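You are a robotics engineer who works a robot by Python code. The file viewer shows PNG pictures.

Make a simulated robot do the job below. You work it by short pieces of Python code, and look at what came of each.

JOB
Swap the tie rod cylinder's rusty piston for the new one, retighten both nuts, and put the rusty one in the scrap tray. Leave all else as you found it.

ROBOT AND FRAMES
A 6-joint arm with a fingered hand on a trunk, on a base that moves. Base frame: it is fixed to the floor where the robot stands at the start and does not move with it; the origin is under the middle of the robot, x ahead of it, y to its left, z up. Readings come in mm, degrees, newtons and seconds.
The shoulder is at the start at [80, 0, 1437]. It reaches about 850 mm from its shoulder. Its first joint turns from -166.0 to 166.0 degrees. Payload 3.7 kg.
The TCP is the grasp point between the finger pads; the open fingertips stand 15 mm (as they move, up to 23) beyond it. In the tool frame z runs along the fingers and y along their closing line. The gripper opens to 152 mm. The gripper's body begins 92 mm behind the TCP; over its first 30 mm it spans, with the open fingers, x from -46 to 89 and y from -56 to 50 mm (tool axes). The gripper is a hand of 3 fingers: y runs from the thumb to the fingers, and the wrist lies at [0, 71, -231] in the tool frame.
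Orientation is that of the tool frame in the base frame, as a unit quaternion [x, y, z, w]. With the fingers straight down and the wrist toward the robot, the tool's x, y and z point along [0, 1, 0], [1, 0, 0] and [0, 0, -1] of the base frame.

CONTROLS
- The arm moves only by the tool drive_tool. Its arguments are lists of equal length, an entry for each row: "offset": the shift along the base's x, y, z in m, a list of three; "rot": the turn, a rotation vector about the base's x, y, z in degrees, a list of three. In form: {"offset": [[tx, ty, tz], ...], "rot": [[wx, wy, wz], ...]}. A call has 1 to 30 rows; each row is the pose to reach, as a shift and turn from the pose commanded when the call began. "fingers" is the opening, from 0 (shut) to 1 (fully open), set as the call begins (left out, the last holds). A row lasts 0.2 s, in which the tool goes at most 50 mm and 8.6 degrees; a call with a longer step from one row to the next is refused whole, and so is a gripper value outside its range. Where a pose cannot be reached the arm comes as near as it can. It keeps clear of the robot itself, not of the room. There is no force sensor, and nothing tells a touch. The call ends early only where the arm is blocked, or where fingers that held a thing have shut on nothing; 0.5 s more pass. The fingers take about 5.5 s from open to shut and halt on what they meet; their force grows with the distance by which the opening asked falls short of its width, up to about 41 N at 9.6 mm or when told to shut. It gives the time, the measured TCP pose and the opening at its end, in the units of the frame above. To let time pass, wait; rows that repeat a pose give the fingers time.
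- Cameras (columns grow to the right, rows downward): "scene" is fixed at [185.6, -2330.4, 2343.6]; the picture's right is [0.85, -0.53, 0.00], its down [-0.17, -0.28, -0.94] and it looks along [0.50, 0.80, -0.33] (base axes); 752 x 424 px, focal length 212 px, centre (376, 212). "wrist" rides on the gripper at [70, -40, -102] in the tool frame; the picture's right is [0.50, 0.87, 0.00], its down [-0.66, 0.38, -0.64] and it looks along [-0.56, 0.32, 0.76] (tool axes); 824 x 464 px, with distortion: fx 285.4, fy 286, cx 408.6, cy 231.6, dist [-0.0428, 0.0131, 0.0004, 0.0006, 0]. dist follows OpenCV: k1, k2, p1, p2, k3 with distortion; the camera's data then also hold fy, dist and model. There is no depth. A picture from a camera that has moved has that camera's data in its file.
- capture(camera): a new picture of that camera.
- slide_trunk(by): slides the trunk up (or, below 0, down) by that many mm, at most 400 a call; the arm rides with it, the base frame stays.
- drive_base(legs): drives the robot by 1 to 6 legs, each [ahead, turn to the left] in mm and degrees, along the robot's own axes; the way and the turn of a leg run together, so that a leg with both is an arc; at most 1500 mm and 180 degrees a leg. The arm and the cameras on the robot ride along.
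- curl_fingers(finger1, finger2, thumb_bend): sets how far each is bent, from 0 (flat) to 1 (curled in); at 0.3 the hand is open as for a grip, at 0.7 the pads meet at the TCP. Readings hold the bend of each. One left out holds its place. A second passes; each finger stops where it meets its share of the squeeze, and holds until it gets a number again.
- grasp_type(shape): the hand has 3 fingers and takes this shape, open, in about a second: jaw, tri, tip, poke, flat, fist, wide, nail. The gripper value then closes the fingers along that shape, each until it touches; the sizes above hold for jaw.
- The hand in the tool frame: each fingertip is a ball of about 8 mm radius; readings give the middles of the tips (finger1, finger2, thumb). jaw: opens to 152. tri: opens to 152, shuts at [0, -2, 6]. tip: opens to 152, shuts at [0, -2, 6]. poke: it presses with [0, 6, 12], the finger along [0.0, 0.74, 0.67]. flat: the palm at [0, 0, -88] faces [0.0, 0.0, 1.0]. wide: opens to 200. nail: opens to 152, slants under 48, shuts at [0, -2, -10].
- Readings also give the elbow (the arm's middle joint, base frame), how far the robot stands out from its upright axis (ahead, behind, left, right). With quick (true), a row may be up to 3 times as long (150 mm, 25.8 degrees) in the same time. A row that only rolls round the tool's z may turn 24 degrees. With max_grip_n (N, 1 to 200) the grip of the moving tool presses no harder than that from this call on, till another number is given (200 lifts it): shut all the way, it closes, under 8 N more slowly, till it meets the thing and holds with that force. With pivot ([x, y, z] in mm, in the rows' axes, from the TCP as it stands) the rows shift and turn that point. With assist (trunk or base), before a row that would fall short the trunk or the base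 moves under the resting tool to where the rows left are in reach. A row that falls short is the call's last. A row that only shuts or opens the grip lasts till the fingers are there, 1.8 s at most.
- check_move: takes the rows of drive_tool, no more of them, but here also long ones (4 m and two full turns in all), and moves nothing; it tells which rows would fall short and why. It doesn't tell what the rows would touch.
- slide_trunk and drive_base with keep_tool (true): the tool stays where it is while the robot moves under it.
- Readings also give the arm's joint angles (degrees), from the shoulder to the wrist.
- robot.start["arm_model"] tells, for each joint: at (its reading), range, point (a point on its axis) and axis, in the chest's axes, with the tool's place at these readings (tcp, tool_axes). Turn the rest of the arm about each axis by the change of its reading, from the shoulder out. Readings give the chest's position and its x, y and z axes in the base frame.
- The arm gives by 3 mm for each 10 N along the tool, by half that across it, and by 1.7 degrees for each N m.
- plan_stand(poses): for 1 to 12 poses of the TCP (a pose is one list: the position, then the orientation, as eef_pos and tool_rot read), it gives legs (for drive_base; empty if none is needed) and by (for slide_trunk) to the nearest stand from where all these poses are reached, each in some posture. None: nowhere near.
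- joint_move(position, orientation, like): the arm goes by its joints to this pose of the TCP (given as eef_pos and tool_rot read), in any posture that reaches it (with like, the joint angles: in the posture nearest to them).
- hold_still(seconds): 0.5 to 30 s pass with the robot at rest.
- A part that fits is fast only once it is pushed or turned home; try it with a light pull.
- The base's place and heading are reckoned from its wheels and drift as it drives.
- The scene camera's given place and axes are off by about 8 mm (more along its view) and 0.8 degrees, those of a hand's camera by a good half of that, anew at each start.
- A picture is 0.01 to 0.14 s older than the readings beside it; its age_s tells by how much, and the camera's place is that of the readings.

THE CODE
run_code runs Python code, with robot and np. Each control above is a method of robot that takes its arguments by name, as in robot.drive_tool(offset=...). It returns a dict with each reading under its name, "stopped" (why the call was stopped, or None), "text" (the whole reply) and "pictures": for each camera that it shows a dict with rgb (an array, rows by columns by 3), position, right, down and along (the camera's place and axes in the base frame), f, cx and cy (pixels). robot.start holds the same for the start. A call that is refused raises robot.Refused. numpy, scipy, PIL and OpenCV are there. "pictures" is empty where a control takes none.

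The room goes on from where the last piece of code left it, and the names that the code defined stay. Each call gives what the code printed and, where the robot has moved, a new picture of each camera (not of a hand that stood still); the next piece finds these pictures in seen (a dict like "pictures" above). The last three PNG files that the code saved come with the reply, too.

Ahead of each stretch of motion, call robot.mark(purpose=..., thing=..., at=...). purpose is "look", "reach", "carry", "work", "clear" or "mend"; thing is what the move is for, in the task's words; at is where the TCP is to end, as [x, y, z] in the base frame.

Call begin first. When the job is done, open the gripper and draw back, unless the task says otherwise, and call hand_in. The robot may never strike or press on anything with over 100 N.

Request:
begin()

```text
The code runs in /workdir/runs/start0.
clock: 0.0
eef_pos: [224.5, 446.9, 969.6]
tool_rot: [0.707, 0.707, 0.001, 0.0]
finger_gap: 151.6
shape: jaw
bend: [0.3, 0.3, 0.3]
fingertips: [[73.2, 41.9, 6.2], [-73.4, 42.1, 5.9], [0.0, -84.3, 5.9]]
joint angles: [-64.3, 36.6, 0.0, 64.5, 39.6, -115.0, 77.1]
elbow: [179.6, 209.8, 1183.1]
trunk travel left (down, up): [-798.0, 42.0]
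robot x, y, heading: [1.1, 3.9, 0.0]
stands out: [351.0, 268.0, 542.0, 304.0]
chest position: [0.2, 0.1, 1437.2]
chest axes: [[1.0, 0.0, 0.0], [0.0, 1.0, -0.0002], [0.0, 0.0002, 1.0]]
at 0 s; pictures: scene, wrist
```

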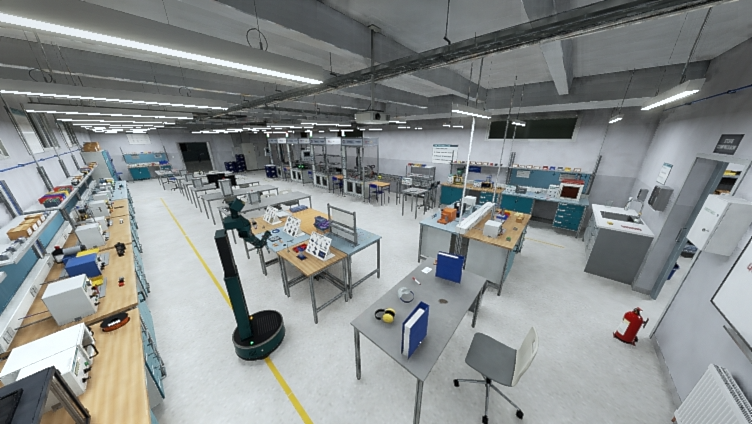

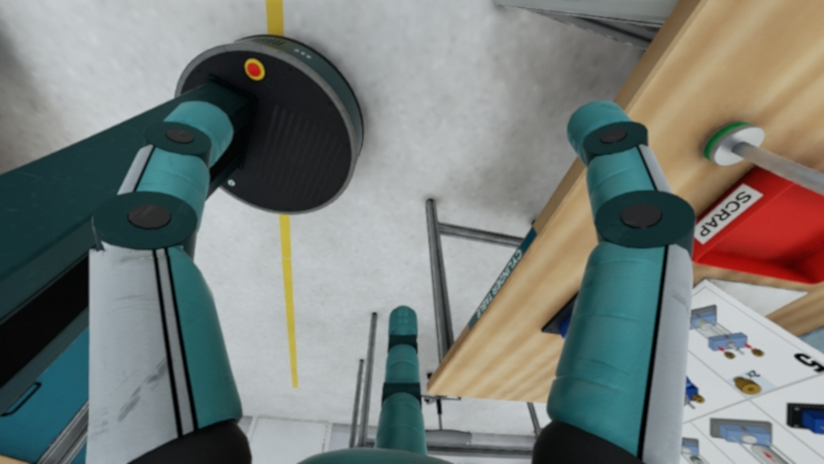

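```python
from PIL import Image
import cv2
print(robot.start.keys())
for k,v in robot.start.items():
    if k not in('pictures','text'): print(k,v)
P=robot.start['pictures']
for c in P:
    print(c,{k:v for k,v in P[c].items() if k!='rgb'})
s=P['scene']['rgb']
Image.fromarray(s[170:330,200:400]).resize((1400,1120),Image.BICUBIC).save('s.png')
Image.fromarray(P['wrist']['rgb']).resize((1648,928),Image.BICUBIC).save('w.png')
```

```text
dict_keys(['stopped', 'text', 'clock', 'eef_pos', 'tool_rot', 'finger_gap', 'shape', 'bend', 'fingertips', 'joint angles', 'elbow', 'trunk travel left (down, up)', 'robot x, y, heading', 'stands out', 'chest position', 'chest axes', 'pictures', 'arm_model'])
stopped None
clock 0.0
eef_pos [224.5, 446.9, 969.6]
tool_rot [0.707, 0.707, 0.001, 0.0]
finger_gap 151.6
shape jaw
bend [0.3, 0.3, 0.3]
fingertips [[73.2, 41.9, 6.2], [-73.4, 42.1, 5.9], [0.0, -84.3, 5.9]]
joint angles [-64.3, 36.6, 0.0, 64.5, 39.6, -115.0, 77.1]
elbow [179.6, 209.8, 1183.1]
trunk travel left (down, up) [-798.0, 42.0]
robot x, y, heading [1.1, 3.9, 0.0]
stands out [351.0, 268.0, 542.0, 304.0]
chest position [0.2, 0.1, 1437.2]
chest axes [[1.0, 0.0, 0.0], [0.0, 1.0, -0.0002], [0.0, 0.0002, 1.0]]
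arm_model {'at': [-64.3, 36.63, 0.0, 64.54, 39.65, -114.98, 77.13], 'range': [[-164.0, 164.0], [-66.0, 124.0], [0.0, 0.0], [2.0, 147.0], [-164.0, 164.0], [-115.0, 55.0], [-172.0, 172.0]], 'point': [[80.0, -0.2, 98.3], [80.0, -0.2, 0.1], [106.5, 54.8, -82.1], [180.5, 208.7, -252.9], [219.1, 288.8, -271.0], [294.8, 446.1, -236.5], [249.9, 446.1, -290.2]], 'axis': [[0.0, 0.0002, -1.0], [0.901, -0.4337, -0.0001], [0.0, 0.0, 0.0], [0.901, -0.4337, -0.0001], [0.4255, 0.8839, 0.194], [0.7474, -0.2224, -0.626], [-0.6421, -0.0003, -0.7666]], 'slides': [False, False, False, False, False, False, False], 'tcp': [224.3, 446.1, -467.1], 'tool_axes': [[-0.0005, 1.0, 0.0], [1.0, 0.0005, 0.0008], [0.0008, 0.0, -1.0]]}
scene {'position': array([  185.6, -2330.4,  2343.6]), 'right': array([ 0.8511, -0.525 ,  0.    ]), 'down': array([-0.1725, -0.2797, -0.9445]), 'along': array([ 0.4959,  0.8038, -0.3286]), 'f': 212.5, 'cx': 376.0, 'cy': 212.0, 'age_s': 0.048}
wrist {'position': array([ 184.2,  515.5, 1071.9]), 'right': array([8.654e-01, 5.012e-01, 5.000e-04]), 'down': array([ 0.3833, -0.6624,  0.6437]), 'along': array([ 0.3229, -0.5568, -0.7653]), 'f': 285.4, 'cx': 408.6, 'cy': 231.6, 'fy': 286.0, 'dist': array([-0.0428,  0.0131,  0.0004,  0.0006,  0.    ]), 'model': 'radial', 'age_s': 0.03}
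at 0 s; pictures: s.png, w.png
```

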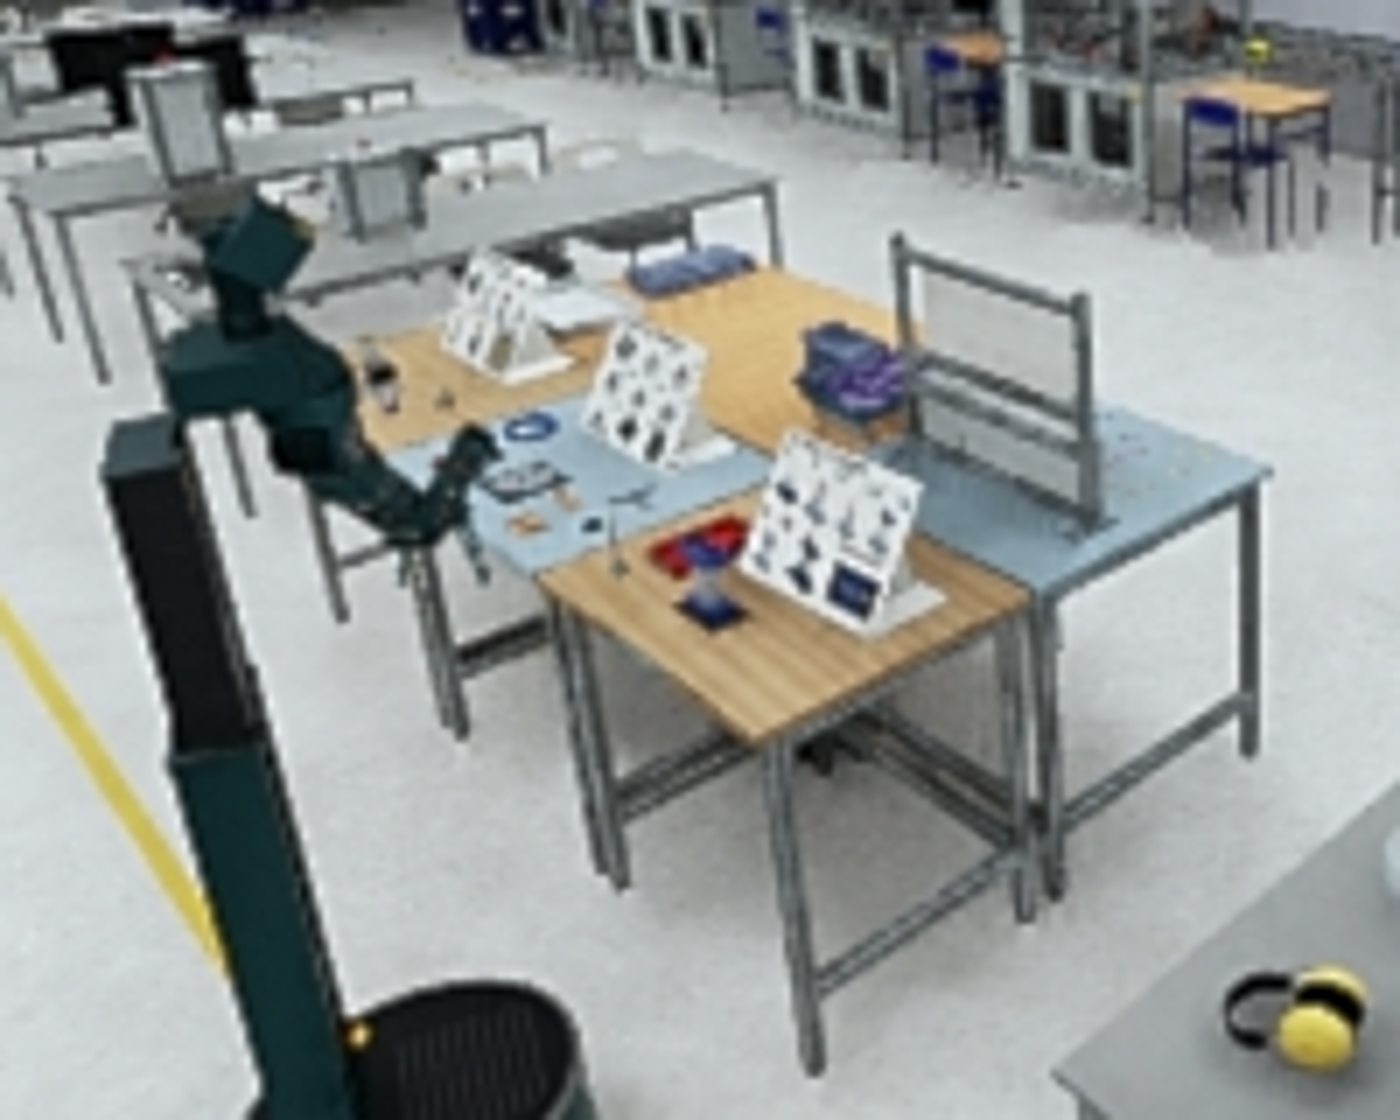

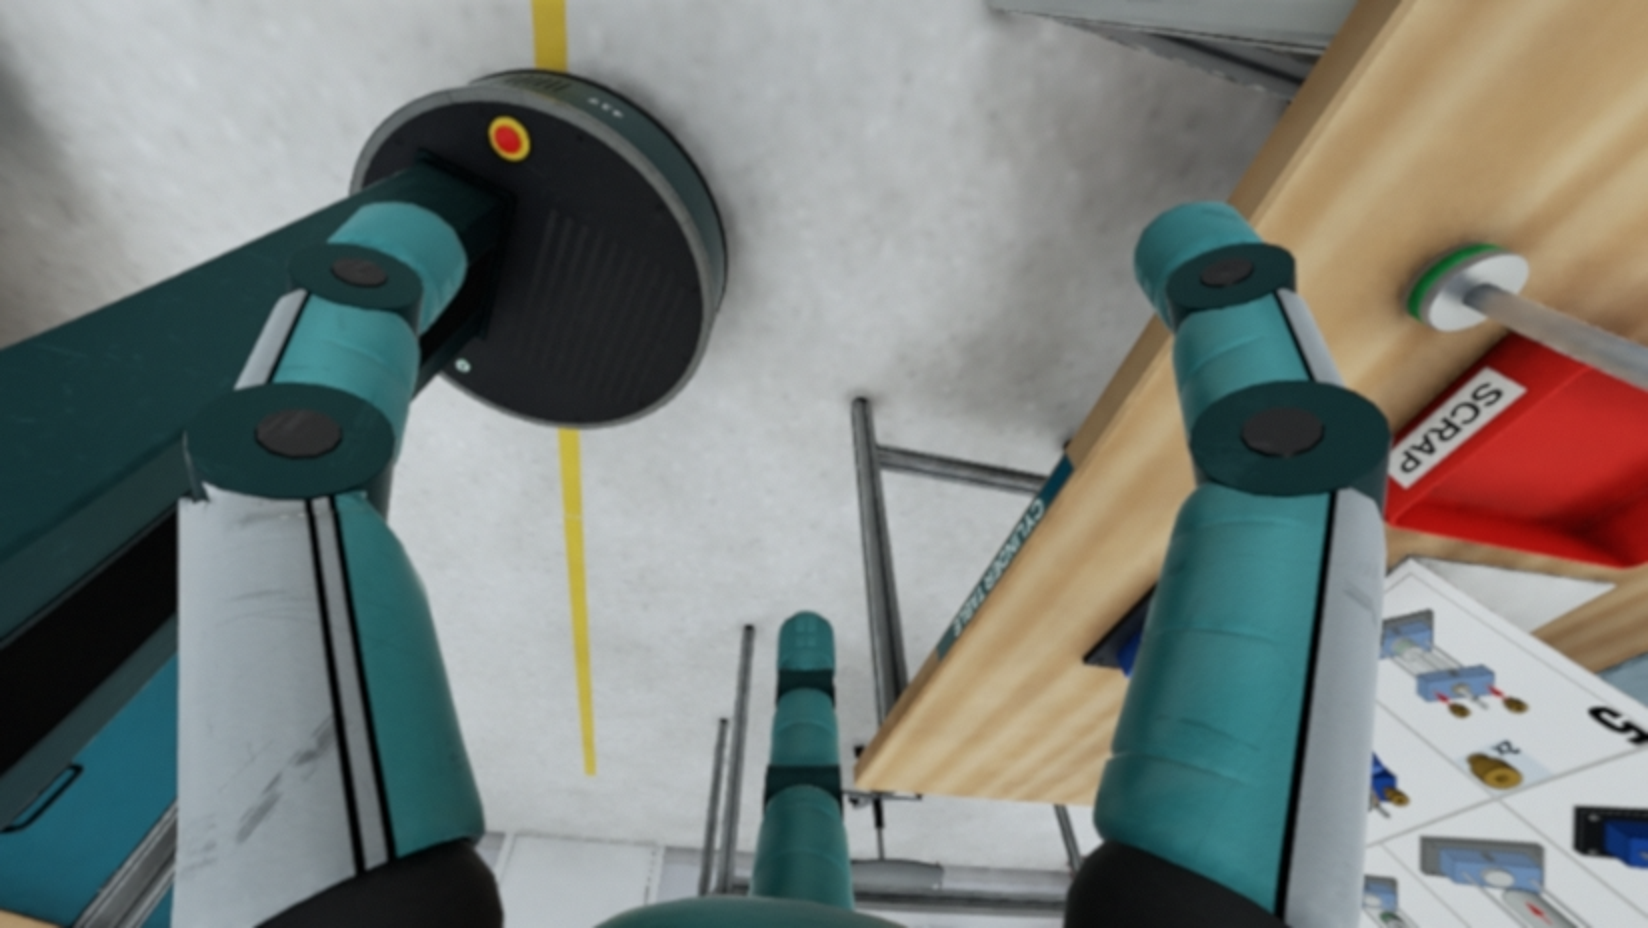

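```python
from scipy.spatial.transform import Rotation as Rot
def ray(p,u,v):
    if 'dist' in p:
        K=np.array([[p['f'],0,p['cx']],[0,p['fy'],p['cy']],[0,0,1]])
        x,y=cv2.undistortPointsIter(np.array([[[u,v]]],float),K,np.array(p['dist']),None,None,(3,100,1e-9))[0,0]
    else:
        x=(u-p['cx'])/p['f'];y=(v-p['cy'])/p['f']
    d=x*np.array(p['right'])+y*np.array(p['down'])+np.array(p['along'])
    return np.array(p['position'],float),d/np.linalg.norm(d)
def onz(p,u,v,z):
    o,d=ray(p,u,v);return o+d*(z-o[2])/d[2]
def tri(*rs):
    A=np.zeros((3,3));b=np.zeros(3)
    for o,d in rs:
        M=np.eye(3)-np.outer(d,d);A+=M;b+=M@o
    x=np.linalg.solve(A,b)
    return x,[round(float(np.linalg.norm(np.cross(x-o,d))),1) for o,d in rs]
def proj(p,X):
    X=np.atleast_2d(np.array(X,float))-p['position']
    c=np.stack([X@p['right'],X@p['down'],X@p['along']],1)
    K=np.array([[p['f'],0,p['cx']],[0,p.get('fy',p['f']),p['cy']],[0,0,1]])
    uv,_=cv2.projectPoints(c,np.zeros(3),np.zeros(3),K,np.array(p.get('dist',np.zeros(5))))
    return uv[:,0]
np.set_printoptions(precision=1,suppress=True)
S=P['scene'];W=P['wrist']
def sc(x,y): return (200+x/7-0.5,170+y/7-0.5)
print('corner',tri(ray(S,*sc(757,741)),ray(W,428.5,392)))
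print('piston',tri(ray(S,*sc(619,570)),ray(W,736,144)))
for z in (750,800,850,880):
    print(z,[onz(S,*sc(*q),z) for q in [(757,741),(538,574),(1035,590),(619,570),(712,612),(700,545)]])
    print('   ',[onz(W,*q,z) for q in [(428.5,392),(736,144),(543,330),(705,0)]])
```

```text
corner (array([606. , -98.4, 803.6]), [11.1, 11.1])
piston (array([514.9, 585. , 825. ]), [11.8, 11.8])
750 [array([631.4,  -7.9, 750. ]), array([390.3, 824.1, 750. ]), array([1261.6,  209. ,  750. ]), array([540. , 751.6, 750. ]), array([667.9, 473.2, 750. ]), array([713.1, 774. , 750. ])]
    [array([ 668.2, -206.9,  750. ]), array([592. , 597.9, 750. ]), array([701.3, 189. , 750. ]), array([413.8, 648. , 750. ])]
800 [array([617.4, -80.8, 800. ]), array([383.8, 725.1, 800. ]), array([1227.8,  129.3,  800. ]), array([528.9, 654.9, 800. ]), array([652.8, 385.3, 800. ]), array([696.6, 676.6, 800. ])]
    [array([593. , -94.7, 800. ]), array([528.6, 585.1, 800. ]), array([621. , 239.7, 800. ]), array([378.1, 627.4, 800. ])]
850 [array([ 603.4, -153.7,  850. ]), array([377.4, 626.1, 850. ]), array([1194. ,   49.6,  850. ]), array([517.8, 558.2, 850. ]), array([637.7, 297.3, 850. ]), array([680. , 579.2, 850. ])]
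    [array([517.9,  17.5, 850. ]), array([465.3, 572.3, 850. ]), array([540.7, 290.4, 850. ]), array([342.5, 606.8, 850. ])]
880 [array([ 595. , -197.4,  880. ]), array([373.6, 566.8, 880. ]), array([1173.8,    1.8,  880. ]), array([511.1, 500.2, 880. ]), array([628.6, 244.5, 880. ]), array([670.1, 520.7, 880. ])]
    [array([472.7,  84.9, 880. ]), array([427.3, 564.6, 880. ]), array([492.5, 320.9, 880. ]), array([321.1, 594.5, 880. ])]
at 0 s; pictures: none, as the robot has not moved
```

```python
from scipy.optimize import least_squares
AM=robot.start['arm_model']
at=np.array(AM['at']);rng=np.array(AM['range']);pts=np.array(AM['point']);axs=np.array(AM['axis'])
T0p=np.array(AM['tcp']);T0R=np.array(AM['tool_axes']).T
J=[0,1,3,4,5,6]
def rotm(a,th):
    a=a/np.linalg.norm(a);K=np.array([[0,-a[2],a[1]],[a[2],0,-a[0]],[-a[1],a[0],0]])
    return np.eye(3)+np.sin(th)*K+(1-np.cos(th))*K@K
def fk(q,allp=False):
    R=np.eye(3);t=np.zeros(3);ps=[]
    for j in J:
        ps.append(R@pts[j]+t)
        r=rotm(axs[j],np.radians(q[j]-at[j]))
        t=R@(pts[j]-r@pts[j])+t;R=R@r
    if allp: return R@T0p+t,R@T0R,np.array(ps)
    return R@T0p+t,R@T0R
def ik(p,R,q0):
    def f(x):
        q=np.zeros(7);q[J]=x
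        a,b=fk(q)
        return np.r_[a-p,200*Rot.from_matrix(b@R.T).as_rotvec()]
    r=least_squares(f,np.clip(np.array(q0)[J],rng[J,0]+.01,rng[J,1]-.01),bounds=(rng[J,0],rng[J,1]))
    q=np.zeros(7);q[J]=r.x
    return q,np.linalg.norm(r.fun)
RD=np.array([[0,1,0],[1,0,0],[0,0,-1.]])
def Rz(d): return Rot.from_euler('z',d,degrees=True).as_matrix()
def Ry(yaw): return Rz(yaw)@RD
# yaw range at a radial distance r from the shoulder and height dz
for r in (350,450,550,650):
  for dz in (-480,-400,-300,-200):
    p=np.array([80+r,0,dz])
    q0,e=ik(p,Ry(180),[0,40,0,50,0,-30,0])
    if e>1:
        best=None
        for s in ([0,40,0,50,0,-30,90],[0,40,0,50,0,-30,-90],[0,60,0,20,0,-30,170]):
            q0,e=ik(p,Ry(180),s)
            if e<1:break
    if e>1: print(r,dz,'no');continue
    lim=[]
    for sg in(-1,1):
        q=q0;y=180
        while abs(y-180)<250:
            q2,e=ik(p,Ry(y+sg*10),q)
            if e>1 or np.abs(q2-q).max()>60:break
            q=q2;y+=sg*10
        lim.append((y,q.round()))
    print(r,dz,q0.round(),lim)
```

```text
350 -480 no
350 -400 no
350 -300 no
350 -200 no
450 -480 no
450 -400 no
450 -300 no
450 -200 no
550 -480 no
550 -400 no
550 -300 no
550 -200 no
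650 -480 no
650 -400 no
650 -300 no
650 -200 no
at 0 s; pictures: none, as the robot has not moved
```

```python
print(fk(at,True))
rs=np.random.RandomState(0)
def allik(p,R,n=14):
    sols=[]
    for i in range(n):
        q0=rng[:,0]+rs.rand(7)*(rng[:,1]-rng[:,0]);q0[0]=-np.degrees(np.arctan2(p[1],p[0]-80))
        q,e=ik(p,R,q0)
        if e<1 and not any(np.abs(q-s).max()<2 for s in sols): sols.append(q)
    return sols
import time;t=time.time()
for r,dz in((500,-450),(500,-300)):
  for yaw in range(-180,180,30):
    print(r,dz,yaw,[s.round() for s in allik(np.array([80+r,0,dz]),Ry(yaw),8)])
print(time.time()-t)
```

```text
(array([ 224.3,  446.1, -467.1]), array([[-0.,  1.,  0.],
       [ 1.,  0.,  0.],
       [ 0.,  0., -1.]]), array([[  80. ,   -0.2,   98.3],
       [  80. ,   -0.2,    0.1],
       [ 180.5,  208.7, -252.9],
       [ 219.1,  288.8, -271. ],
       [ 294.8,  446.1, -236.5],
       [ 249.9,  446.1, -290.2]]))
500 -450 -180 []
500 -450 -150 [array([  5.,  27.,   0.,  86.,  22., -79., 148.])]
500 -450 -120 [array([  7.,  32.,   0.,  77.,  36., -91., 119.])]
500 -450 -90 [array([   8.,   39.,    0.,   64.,   41., -105.,   92.])]
500 -450 -60 []
500 -450 -30 [array([   4.,   68.,    0.,    2.,   17., -106.,   26.])]
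500 -450 0 []
500 -450 30 [array([  -4.,   68.,    0.,    2.,  -17., -106.,  -26.])]
500 -450 60 []
500 -450 90 [array([  -8.,   39.,    0.,   64.,  -41., -105.,  -92.])]
500 -450 120 [array([  -8.,   32.,    0.,   77.,  -36.,  -91., -119.])]
500 -450 150 [array([  -5.,   27.,    0.,   86.,  -22.,  -79., -148.])]
500 -300 -180 []
500 -300 -150 [array([   5.,   39.,    0.,  100.,   22., -103.,  157.])]
500 -300 -120 [array([   7.,   43.,    0.,   92.,   40., -111.,  135.])]
500 -300 -90 []
500 -300 -60 []
500 -300 -30 []
500 -300 0 []
500 -300 30 []
500 -300 60 []
500 -300 90 []
500 -300 120 [array([  -8.,   43.,    0.,   92.,  -40., -111., -135.])]
500 -300 150 [array([  -5.,   39.,    0.,  100.,  -22., -103., -157.])]
3.9312758445739746
at 0 s; pictures: none, as the robot has not moved
```

```python
def seed(yaw):
    y=(yaw+180)%360-180
    return np.array([0,35,0,65,-40*np.sin(np.radians(y)),-95,-y*0.97])
for dz in (-650,-580,-520,-460,-400,-340,-280,-220):
  print('dz',dz)
  for r in (250,330,400,470,540,610,680):
    s=''
    for yaw in range(0,181,10):
        q,e=ik(np.array([80+r,0,dz]),Ry(yaw),seed(yaw))
        s+='#' if e<1 else '.'
    print('  ',r,s)
for q in [(613,505),(706,520),(706,550),(790,428),(922,485),(735,566),(870,635)]:
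    print(q,[onz(S,*sc(*q),z) for z in (815,900,950,1000,1050)])
```

```text
dz -650
   250 ....##############.
   330 ##################.
   400 ......############.
   470 ............######.
   540 ...................
   610 ...................
   680 ...................
dz -580
   250 ........##########.
   330 .......###########.
   400 ....##############.
   470 ........##########.
   540 .............#####.
   610 ...................
   680 ...................
dz -520
   250 .........#########.
   330 .........#########.
   400 ........##########.
   470 ...###############.
   540 ..........########.
   610 ...................
   680 ...................
dz -460
   250 ...........#######.
   330 ..........########.
   400 .........#########.
   470 ........##########.
   540 ........##########.
   610 ..............####.
   680 ...................
dz -400
   250 .............####..
   330 ............######.
   400 ...........#######.
   470 ..........########.
   540 ......############.
   610 ............######.
   680 ...................
dz -340
   250 ...................
   330 ................#..
   400 .............####..
   470 ...........#######.
   540 ....#....#########.
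   610 ...........#######.
   680 ...................
dz -280
   250 ...................
   330 ...................
   400 ...................
   470 .............####..
   540 ..........########.
   610 ..........########.
   680 ...................
dz -220
   250 ...................
   330 ...................
   400 ...................
   470 ...................
   540 ............#####..
   610 ..........########.
   680 ...................
(613, 505) [array([569.7, 938.6, 815. ]), array([548.3, 756.8, 900. ]), array([535.7, 649.9, 950. ]), array([ 523.2,  543. , 1000. ]), array([ 510.6,  436. , 1050. ])]
(706, 520) [array([729.3, 756.4, 815. ]), array([699.1, 584.7, 900. ]), array([681.3, 483.8, 950. ]), array([ 663.5,  382.8, 1000. ]), array([ 645.7,  281.8, 1050. ])]
(706, 550) [array([697.3, 618.5, 815. ]), array([668.8, 454.5, 900. ]), array([652.1, 358. , 950. ]), array([ 635.3,  261.6, 1000. ]), array([ 618.6,  165.1, 1050. ])]
(790, 428) [array([1024.7, 1148.7,  815. ]), array([978. , 955.3, 900. ]), array([950.6, 841.5, 950. ]), array([ 923.1,  727.7, 1000. ]), array([ 895.7,  613.9, 1050. ])]
(922, 485) [array([1192.2,  671.8,  815. ]), array([1136.2,  504.8,  900. ]), array([1103.3,  406.6,  950. ]), array([1070.4,  308.4, 1000. ]), array([1037.4,  210.2, 1050. ])]
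(735, 566) [array([732. , 517.9, 815. ]), array([701.6, 359.5, 900. ]), array([683.7, 266.3, 950. ]), array([ 665.9,  173.2, 1000. ]), array([ 648.,   80., 1050.])]
(870, 635) [array([882.8, 117.3, 815. ]), array([844.1, -18.8, 900. ]), array([821.3, -98.8, 950. ]), array([ 798.5, -178.9, 1000. ]), array([ 775.7, -259. , 1050. ])]
at 0 s; pictures: none, as the robot has not moved
```

```python
from scipy.spatial.transform import Slerp
st={'r':robot.start}
def meas(r=None):
    r=r or st['r'];return np.array(r['eef_pos'],float),Rot.from_quat(r['tool_rot']).as_matrix()
st['p'],st['R']=meas()
def yawof(R): 
    M=R@RD.T;return np.degrees(np.arctan2(M[1,0],M[0,0]))
def show(r):
    p,R=meas(r)
    print('stop:',r['stopped'],'| t',r['clock'],'pos',p,'cmd',st['p'],'yaw %.1f'%yawof(R),'dRot',np.degrees(Rot.from_matrix(R@st['R'].T).as_rotvec()).round(2).tolist(),'gap',r['finger_gap'],'bend',r.get('bend'),'tips',r.get('fingertips'),'q',r.get('joint angles'),'chest',r.get('chest position'))
def rows(poses):
    off=[((np.array(p)-st['p'])/1000).tolist() for p,R in poses]
    rot=[np.degrees(Rot.from_matrix(R@st['R'].T).as_rotvec()).tolist() for p,R in poses]
    return off,rot
def run(poses,quiet=False,**kw):
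    off,rot=rows(poses)
    r=robot.drive_tool(offset=off,rot=rot,**kw);st['r']=r
    if r['stopped']: 
        print(r['text']);st['p'],st['R']=meas(r)
    else: st['p'],st['R']=np.array(poses[-1][0],float),poses[-1][1]
    if not quiet or r['stopped']: show(r)
    return r
def chk(poses):
    off,rot=rows(poses);r=robot.check_move(offset=off,rot=rot);print(r['text']);return r
def seg(p0,R0,p1,R1,v=40,w=8,n=None):
    p0=np.array(p0,float);p1=np.array(p1,float)
    rv=Rot.from_matrix(R1@R0.T).as_rotvec()
    n=n or max(1,int(np.ceil(max(np.linalg.norm(p1-p0)/v,np.degrees(np.linalg.norm(rv))/w)-1e-6)))
    return [(p0+(p1-p0)*i/n,Rot.from_rotvec(rv*i/n).as_matrix()@R0) for i in range(1,n+1)]
def path(*wps):
    out=[];p,R=st['p'],st['R']
    for w in wps:
        R1=R if w[1] is None else w[1]
        out+=seg(p,R,w[0],R1,*w[2:]);p,R=out[-1]
    return out
p0,R0=meas()
CAMP=R0.T@(W['position']-p0);CAMR=R0.T@np.stack([W['right'],W['down'],W['along']],1)
def vcam(p,R):
    d=dict(W);M=R@CAMR
    d.update(position=p+R@CAMP,right=M[:,0],down=M[:,1],along=M[:,2]);return d
def chest(r=None):
    r=r or st['r'];return np.array(r['chest position']),np.array(r['chest axes']).T
def ikw(p,R,q0=None,ch=None):
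    c,C=ch or chest()
    return ik(C.T@(np.array(p)-c),C.T@R,q0 if q0 is not None else st['r']['joint angles'])
def lean(dirdeg,a):
    d=np.radians(dirdeg);return Rot.from_rotvec(np.radians(a)*np.array([np.sin(d),-np.cos(d),0])).as_matrix()
pl=np.array([505,275,1090.]);Rl=lean(35,10)@Ry(95)
print(Rl[:,2].round(2).tolist())
ql,e=ikw(pl,Rl,seed(70));print(ql,e)
print(proj(vcam(pl,Rl),[[635,335,815],[635,335,1000],[515,585,815],[515,585,1000],[670,600,815],[760,540,815],[880,130,815],[900,600,1050],[1030,200,1050]]))
c,C=chest()
ps=[]
for s in np.linspace(0,1,17)[1:]:
    a,b=fk(at+(ql-at)*s);ps.append((c+C@a,C@b));print(ps[-1][0],ps[-1][1][:,2].round(2).tolist())
chk(ps)
chk(path((pl,Rl)))
```

```text
[0.14, 0.1, -0.98]
[ -39.5   41.7    0.    74.8  -42.1 -115.   -77.9] 54.91425500164853
[[391.7 145.2]
 [384.5 247.4]
 [565.  171.2]
 [619.6 270.6]
 [497.2 226.8]
 [443.5 239.3]
 [213.5 188.9]
 [429.1 382.6]
 [186.3 362. ]]
[256.5 454.1 971. ] [0.08, 0.08, -0.99]
[287.5 460.  974.3] [0.16, 0.16, -0.97]
[317.1 463.8 979.4] [0.22, 0.23, -0.95]
[344.9 465.2 985.9] [0.27, 0.28, -0.92]
[370.7 464.3 993.1] [0.31, 0.34, -0.89]
[ 394.6  461.  1000.7] [0.34, 0.38, -0.86]
[ 416.5  455.1 1008.2] [0.35, 0.41, -0.84]
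[ 436.6  446.6 1015.4] [0.36, 0.43, -0.83]
[ 454.8  435.5 1022.1] [0.36, 0.44, -0.83]
[ 471.3  421.6 1028.1] [0.35, 0.43, -0.83]
[ 486.3  405.  1033.7] [0.34, 0.42, -0.84]
[ 499.7  385.6 1039. ] [0.32, 0.39, -0.86]
[ 511.6  363.5 1044.3] [0.3, 0.34, -0.89]
[ 521.9  338.7 1049.8] [0.28, 0.29, -0.92]
[ 530.4  311.5 1056. ] [0.25, 0.22, -0.94]
[ 537.   282.2 1063.3] [0.22, 0.13, -0.97]
every row is in reach
fingertips at the last pose, as now bent (base frame): [[459.0, 307.0, 1043.0], [597.0, 339.0, 1079.0], [559.0, 201.0, 1051.0]]
would fall short: row 1, 2, 3, 4, 5, 6, 7, 8, 9, 10, 11, 12 (row 1: joint 5 at its end (1 is at the shoulder); short by 28.0 mm and 8.0 degrees; no clear posture reaches the last pose from here; it does with the tool turned by [23.0, -19.0, 1.0] degrees about the base axes; with assist the robot looks for a place from which the rows are in reach)
fingertips at the last pose, as now bent (base frame): [[430.0, 311.0, 1077.0], [574.0, 322.0, 1099.0], [514.0, 192.0, 1077.0]]
at 0 s; pictures: scene, wrist
```

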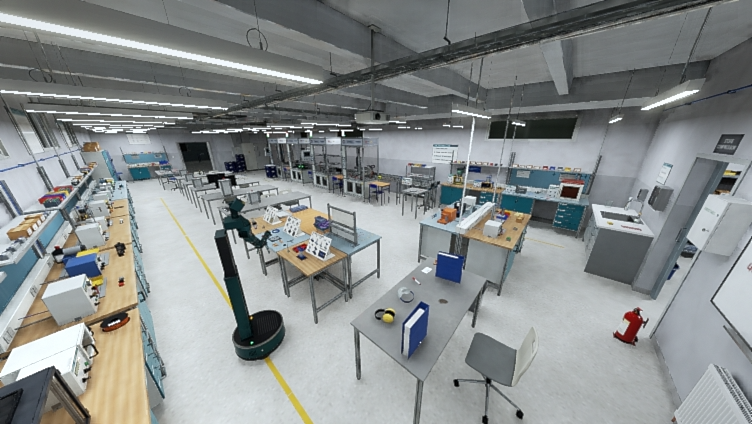

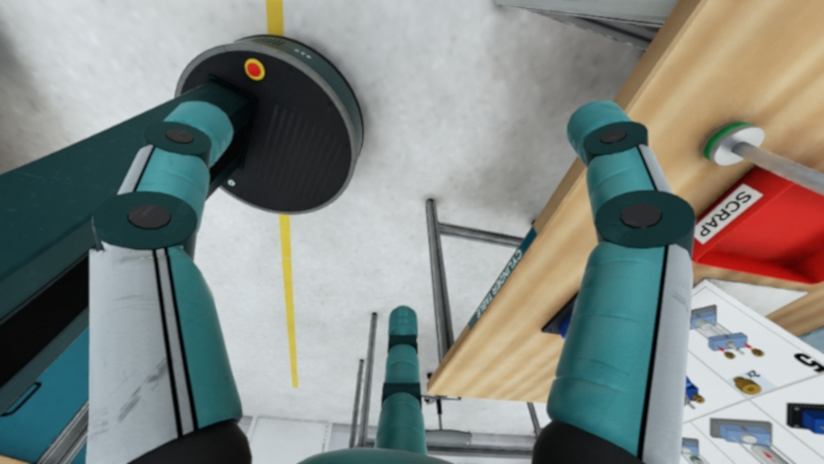

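```python
pl=np.array([540,265,1075.]);Rl=lean(35,14)@Ry(105)
ql,e=ikw(pl,Rl,seed(80));print(ql,e)
print(proj(vcam(pl,Rl),[[635,335,815],[635,335,1000],[515,585,815],[515,585,1000],[670,600,815],[760,540,815],[880,130,815],[900,600,1050],[1030,200,1050]]))
def jpath(q1,n,lead=None):
    q0=np.array(st['r']['joint angles']);c,C=chest();ps=[]
    for s in np.linspace(0,1,n+1)[1:]:
        q=q0+(q1-q0)*s
        if lead: q=lead(q,q0,q1,s)
        a,b=fk(q);ps.append((c+C@a,C@b))
    return ps
def ld(q,q0,q1,s):
    q[0]=q0[0]+(q1[0]-q0[0])*(1-(1-s)**1.8);q[5]+=2*np.sin(np.pi*s);return q
ps=jpath(ql,17,ld)
pp,RR=st['p'],st['R']
for p,R in ps:
    print(p,np.linalg.norm(p-pp).round(),np.degrees(Rot.from_matrix(R@RR.T).magnitude()).round(1));pp,RR=p,R
chk(ps)
```

```text
[ -37.3   41.3    0.    78.1  -42.1 -115.   -83.5] 4.710634105545435
[[404.6 121.2]
 [394.3 234.5]
 [571.3 178.4]
 [616.1 286.5]
 [491.2 223.1]
 [435.  228. ]
 [189.3 136.1]
 [401.3 369.7]
 [138.7 328.4]]
[265.9 451.4 971.1] 42.0 7.6
[305.6 454.1 975. ] 40.0 7.6
[343.  453.9 980.9] 38.0 7.5
[377.6 451.1 988.2] 35.0 7.4
[409.  445.8 996.4] 33.0 7.4
[ 437.   438.4 1004.9] 30.0 7.4
[ 461.6  429.1 1013.4] 28.0 7.4
[ 482.6  418.  1021.3] 25.0 7.4
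[ 500.3  405.4 1028.6] 23.0 7.4
[ 514.9  391.3 1035.1] 21.0 7.4
[ 526.5  375.9 1040.8] 20.0 7.5
[ 535.2  359.3 1045.8] 19.0 7.5
[ 541.4  341.6 1050.5] 19.0 7.6
[ 545.2  323.  1055.2] 20.0 7.7
[ 546.6  303.9 1060.2] 20.0 7.7
[ 545.7  284.5 1065.9] 20.0 7.8
[ 542.7  265.5 1072.7] 20.0 7.8
every row is in reach
fingertips at the last pose, as now bent (base frame): [[464.0, 287.0, 1053.0], [600.0, 324.0, 1088.0], [567.0, 185.0, 1061.0]]
at 0 s; pictures: scene, wrist
```

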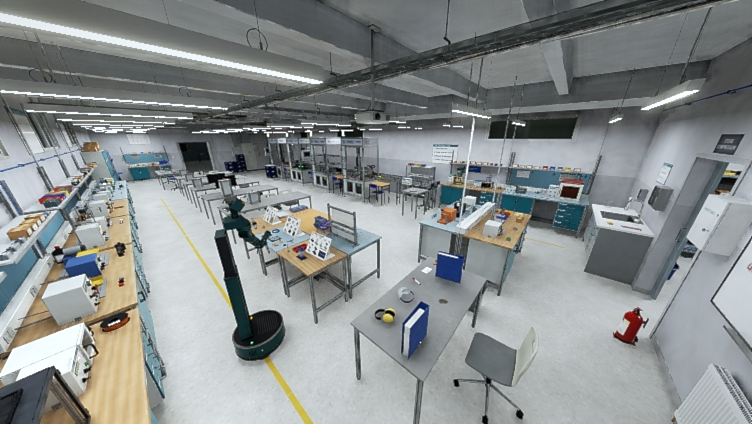

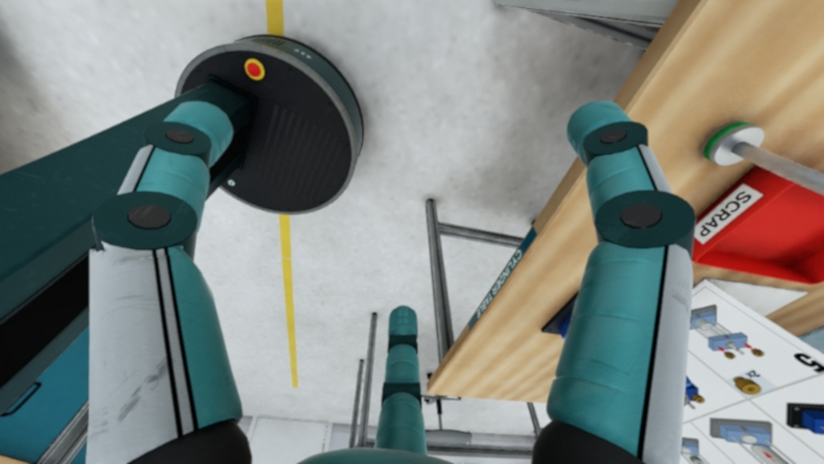

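```python
robot.mark(purpose='reach',thing='tie rod cylinder',at=[543,265,1073])
V={'0':W}
def keep(name,r=None,save=True):
    r=r or robot.capture(camera='wrist')
    V[name]=r['pictures']['wrist'];V[name]['pose']=meas(st['r'])
    if save: Image.fromarray(V[name]['rgb']).resize((1648,928),Image.BICUBIC).save(name+'.png')
r=run(ps[:10]);keep('1',r)
if not r['stopped']:
    r=run(ps[10:]);keep('2',r)
```

```text
stop: None | t 2.5 pos [ 515.5  388.9 1034.7] cmd [ 514.9  391.3 1035.1] yaw 62.4 dRot [0.19, 0.04, 0.11] gap 151.6 bend [0.3, 0.3, 0.3] tips [[73.2, 41.9, 6.2], [-73.4, 42.1, 5.9], [0.0, -84.3, 5.9]] q [-42.5, 39.0, 0.0, 73.2, -8.3, -113.3, -17.7] chest [0.5, -0.4, 1437.2]
Traceback (most recent call last):
  File "code8", line 8, in <module>
    r=run(ps[:10]);keep('1',r)
                   ~~~~^^^^^^^
  File "code8", line 6, in keep
    V[name]=r['pictures']['wrist'];V[name]['pose']=meas(st['r'])
            ~~~~~~~~~~~~~^^^^^^^^^
KeyError: 'wrist'
at 2 s; pictures: scene, wrist
```

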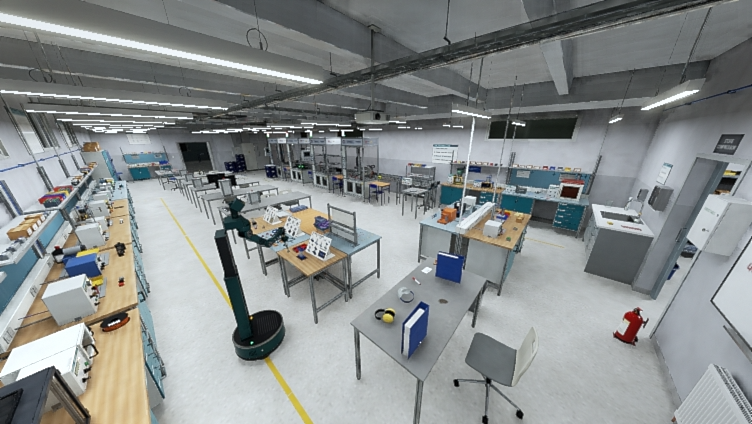

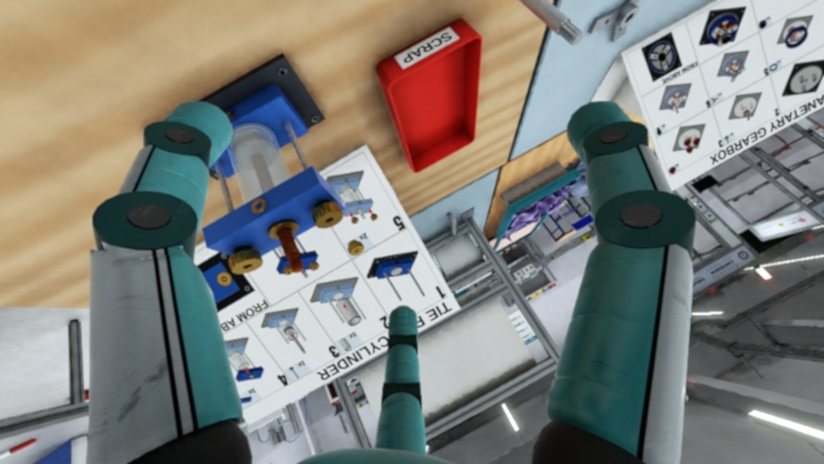

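```python
def keep(name,save=True,n=4):
    ims=[]
    for i in range(n):
        r=robot.capture(camera='wrist');ims.append(r['pictures']['wrist']['rgb'].astype(float))
    V[name]=dict(r['pictures']['wrist']);V[name]['rgb']=np.mean(ims,0).round().astype(np.uint8)
    V[name]['pose']=meas(r) if 'eef_pos' in r else meas()
    V[name]['tips']=r.get('fingertips',st['r'].get('fingertips'))
    if save: Image.fromarray(V[name]['rgb']).resize((1648,928),Image.BICUBIC).save(name+'.png')
    return r
def crop(name,x0,y0,x1,y1,k=6,fn=None,marks=None,grid=True,flip=False):
    im=cv2.resize(V[name]['rgb'][y0:y1,x0:x1],None,fx=k,fy=k,interpolation=cv2.INTER_CUBIC).copy()
    if grid:
        step=10 if k>=5 else 20
        for x in range((x0//step+1)*step,x1,step):
            X=int((x-x0+.5)*k);cv2.line(im,(X,0),(X,8),(255,255,0),1);cv2.putText(im,str(x),(X-12,20),0,0.4,(255,255,0),1)
        for y in range((y0//step+1)*step,y1,step):
            Y=int((y-y0+.5)*k);cv2.line(im,(0,Y),(8,Y),(255,255,0),1);cv2.putText(im,str(y),(10,Y+4),0,0.4,(255,255,0),1)
    if marks is not None:
        for u,v in proj(V[name],marks):
            if abs(u)<3000 and abs(v)<3000: cv2.circle(im,(int((u-x0+.5)*k),int((v-y0+.5)*k)),1,(0,255,0),-1)
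    if flip: im=im[::-1,::-1]
    Image.fromarray(im).save(fn or 'c_'+name+'.png')
r=keep('1',False);print(r['text'])
crop('1',180,40,370,290,6)
crop('1',180,130,470,430,4,'card.png',grid=False,flip=True)
```

```text
taken
at 2 s; pictures: c_1.png, card.png
```

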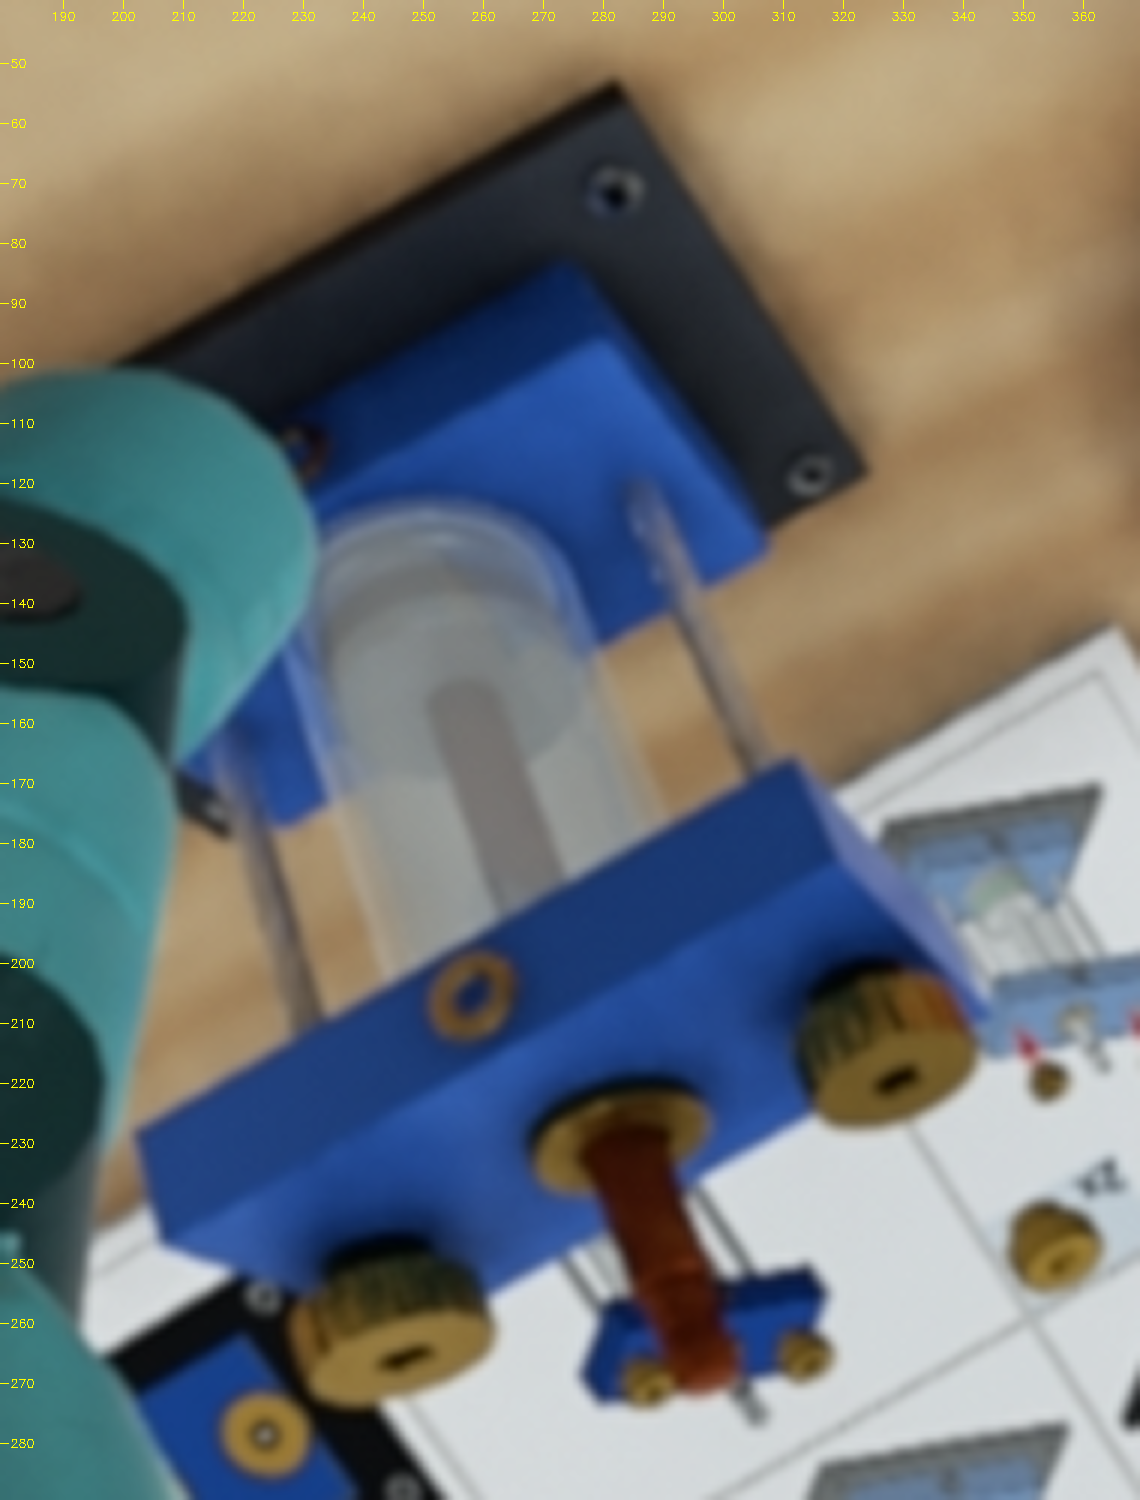

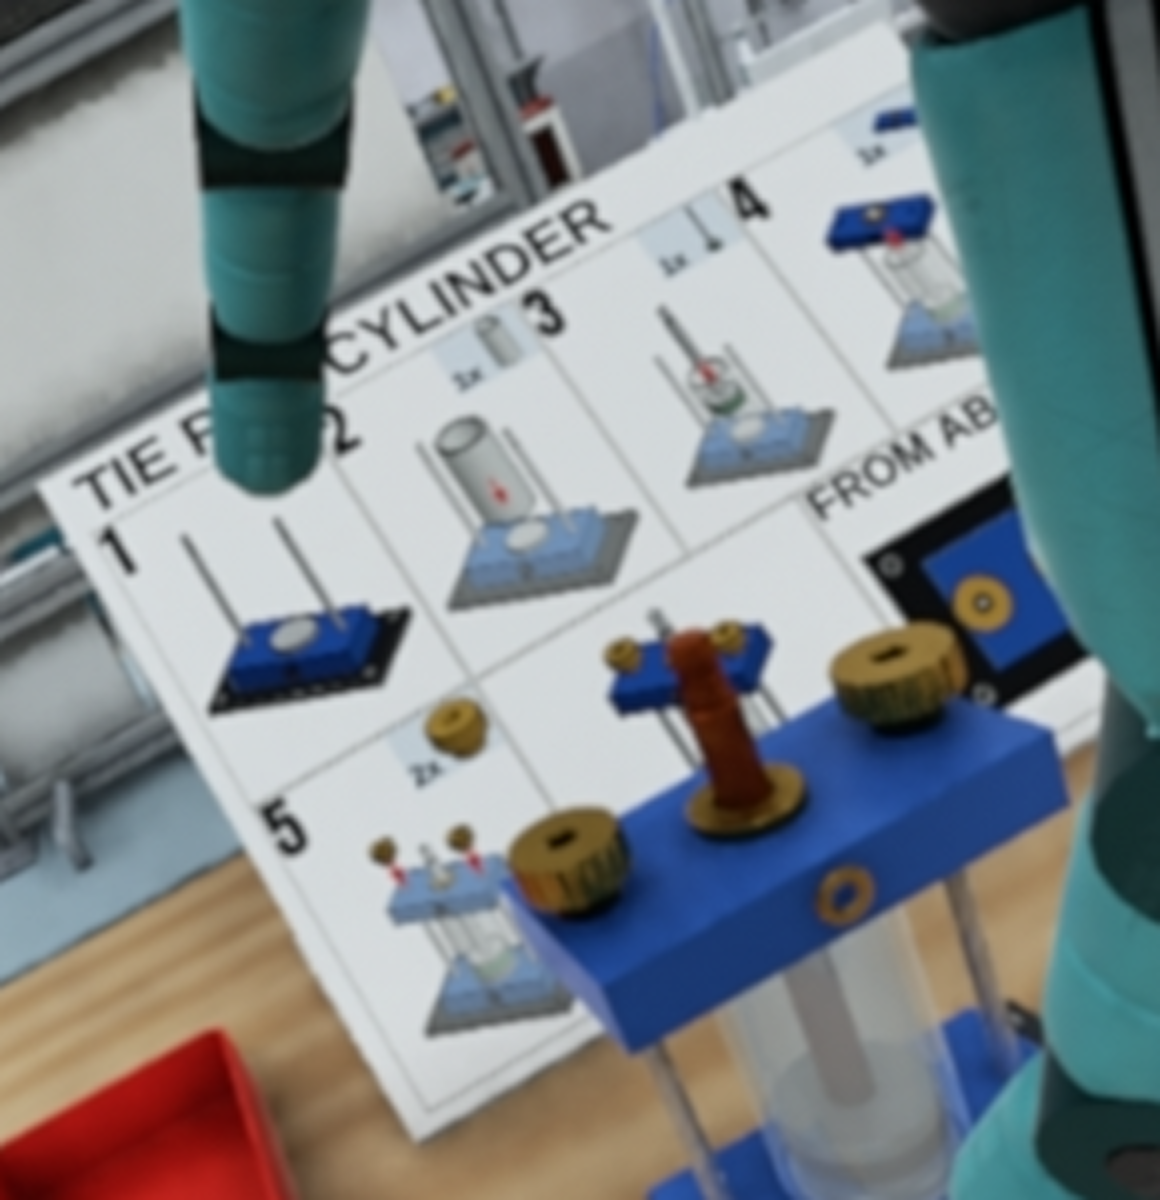

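```python
v=V['1']
print('label corner',tri(ray(V['0'],745,183),ray(v,448,26)),tri(ray(V['0'],703,243),ray(v,402,69)))
print('card corner',tri(ray(V['0'],706,279),ray(v,365,144)))
for z in (835,845):
    a=onz(v,286,121,z);b=onz(v,217,164,z);print(a,b,np.linalg.norm(a-b))
    cc=(a+b)/2
    print(tri(ray(v,297,267),(cc,np.array([0,0,1.]))),tri(ray(v,329,220),(a,np.array([0,0,1.]))))
for p,R in ps[9:]:
    print([p+R@np.array(t) for t in robot.start['fingertips']])
```

```text
label corner (array([581.9, 566.3, 803.4]), [1.9, 1.9]) (array([604.6, 498. , 824.5]), [0.8, 0.8])
card corner (array([734.9, 460. , 797.4]), [1.0, 1.0])
[621.4 360.8 835. ] [649.8 280.4 835. ] 85.30188619487184
(array([635.7, 321.3, 982.9]), [0.6, 0.6]) (array([621.4, 360.8, 960.1]), [0.0, 0.0])
[612.5 360.4 845. ] [639.8 283.3 845. ] 81.87335379154104
(array([626.3, 322.5, 987. ]), [0.6, 0.6]) (array([612.5, 360.4, 965.1]), [0.0, 0.0])
[array([ 472.1,  463.5, 1045.8]), array([ 594.1,  384.4, 1064.5]), array([485.8, 333.8, 980.4])]
[array([ 475.9,  443.5, 1045.2]), array([ 604.6,  379.4, 1073.5]), array([506.1, 312.4, 988.9])]
[array([ 477.8,  421.3, 1043.9]), array([ 611.5,  373.4, 1080.2]), array([523.3, 290.4, 998.3])]
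[array([ 478. ,  397. , 1042.7]), array([ 615. ,  366.2, 1084.7]), array([ 537.6,  268.2, 1008.7])]
[array([ 476.7,  370.9, 1042.4]), array([ 615.6,  357.7, 1087.2]), array([ 549.1,  246.3, 1020.1])]
[array([ 473.8,  343.6, 1043.5]), array([ 613.3,  348. , 1088.2]), array([ 557.8,  224.9, 1032.4])]
[array([ 469.5,  315.6, 1046.8]), array([ 608.5,  337.1, 1088.2]), array([ 563.9,  204.5, 1045.8])]
[array([ 463.6,  287.8, 1052.8]), array([ 601. ,  325.3, 1087.8]), array([ 567.5,  185.7, 1060.3])]
at 2 s; pictures: none, as the robot has not moved
```

```python
r=run(ps[10:]);keep('2',False)
crop('2',310,60,490,260,6)
```

```text
stop: None | t 4.4 pos [ 543.5  262.8 1075.1] cmd [ 542.7  265.5 1072.7] yaw 106.4 dRot [-0.05, -0.19, 0.1] gap 151.6 bend [0.3, 0.3, 0.3] tips [[73.2, 41.9, 6.2], [-73.4, 42.1, 5.9], [0.0, -84.3, 5.9]] q [-37.0, 41.2, 0.0, 78.6, -42.2, -115.1, -84.1] chest [0.2, -0.1, 1437.2]
at 4 s; pictures: scene, wrist, c_2.png
```

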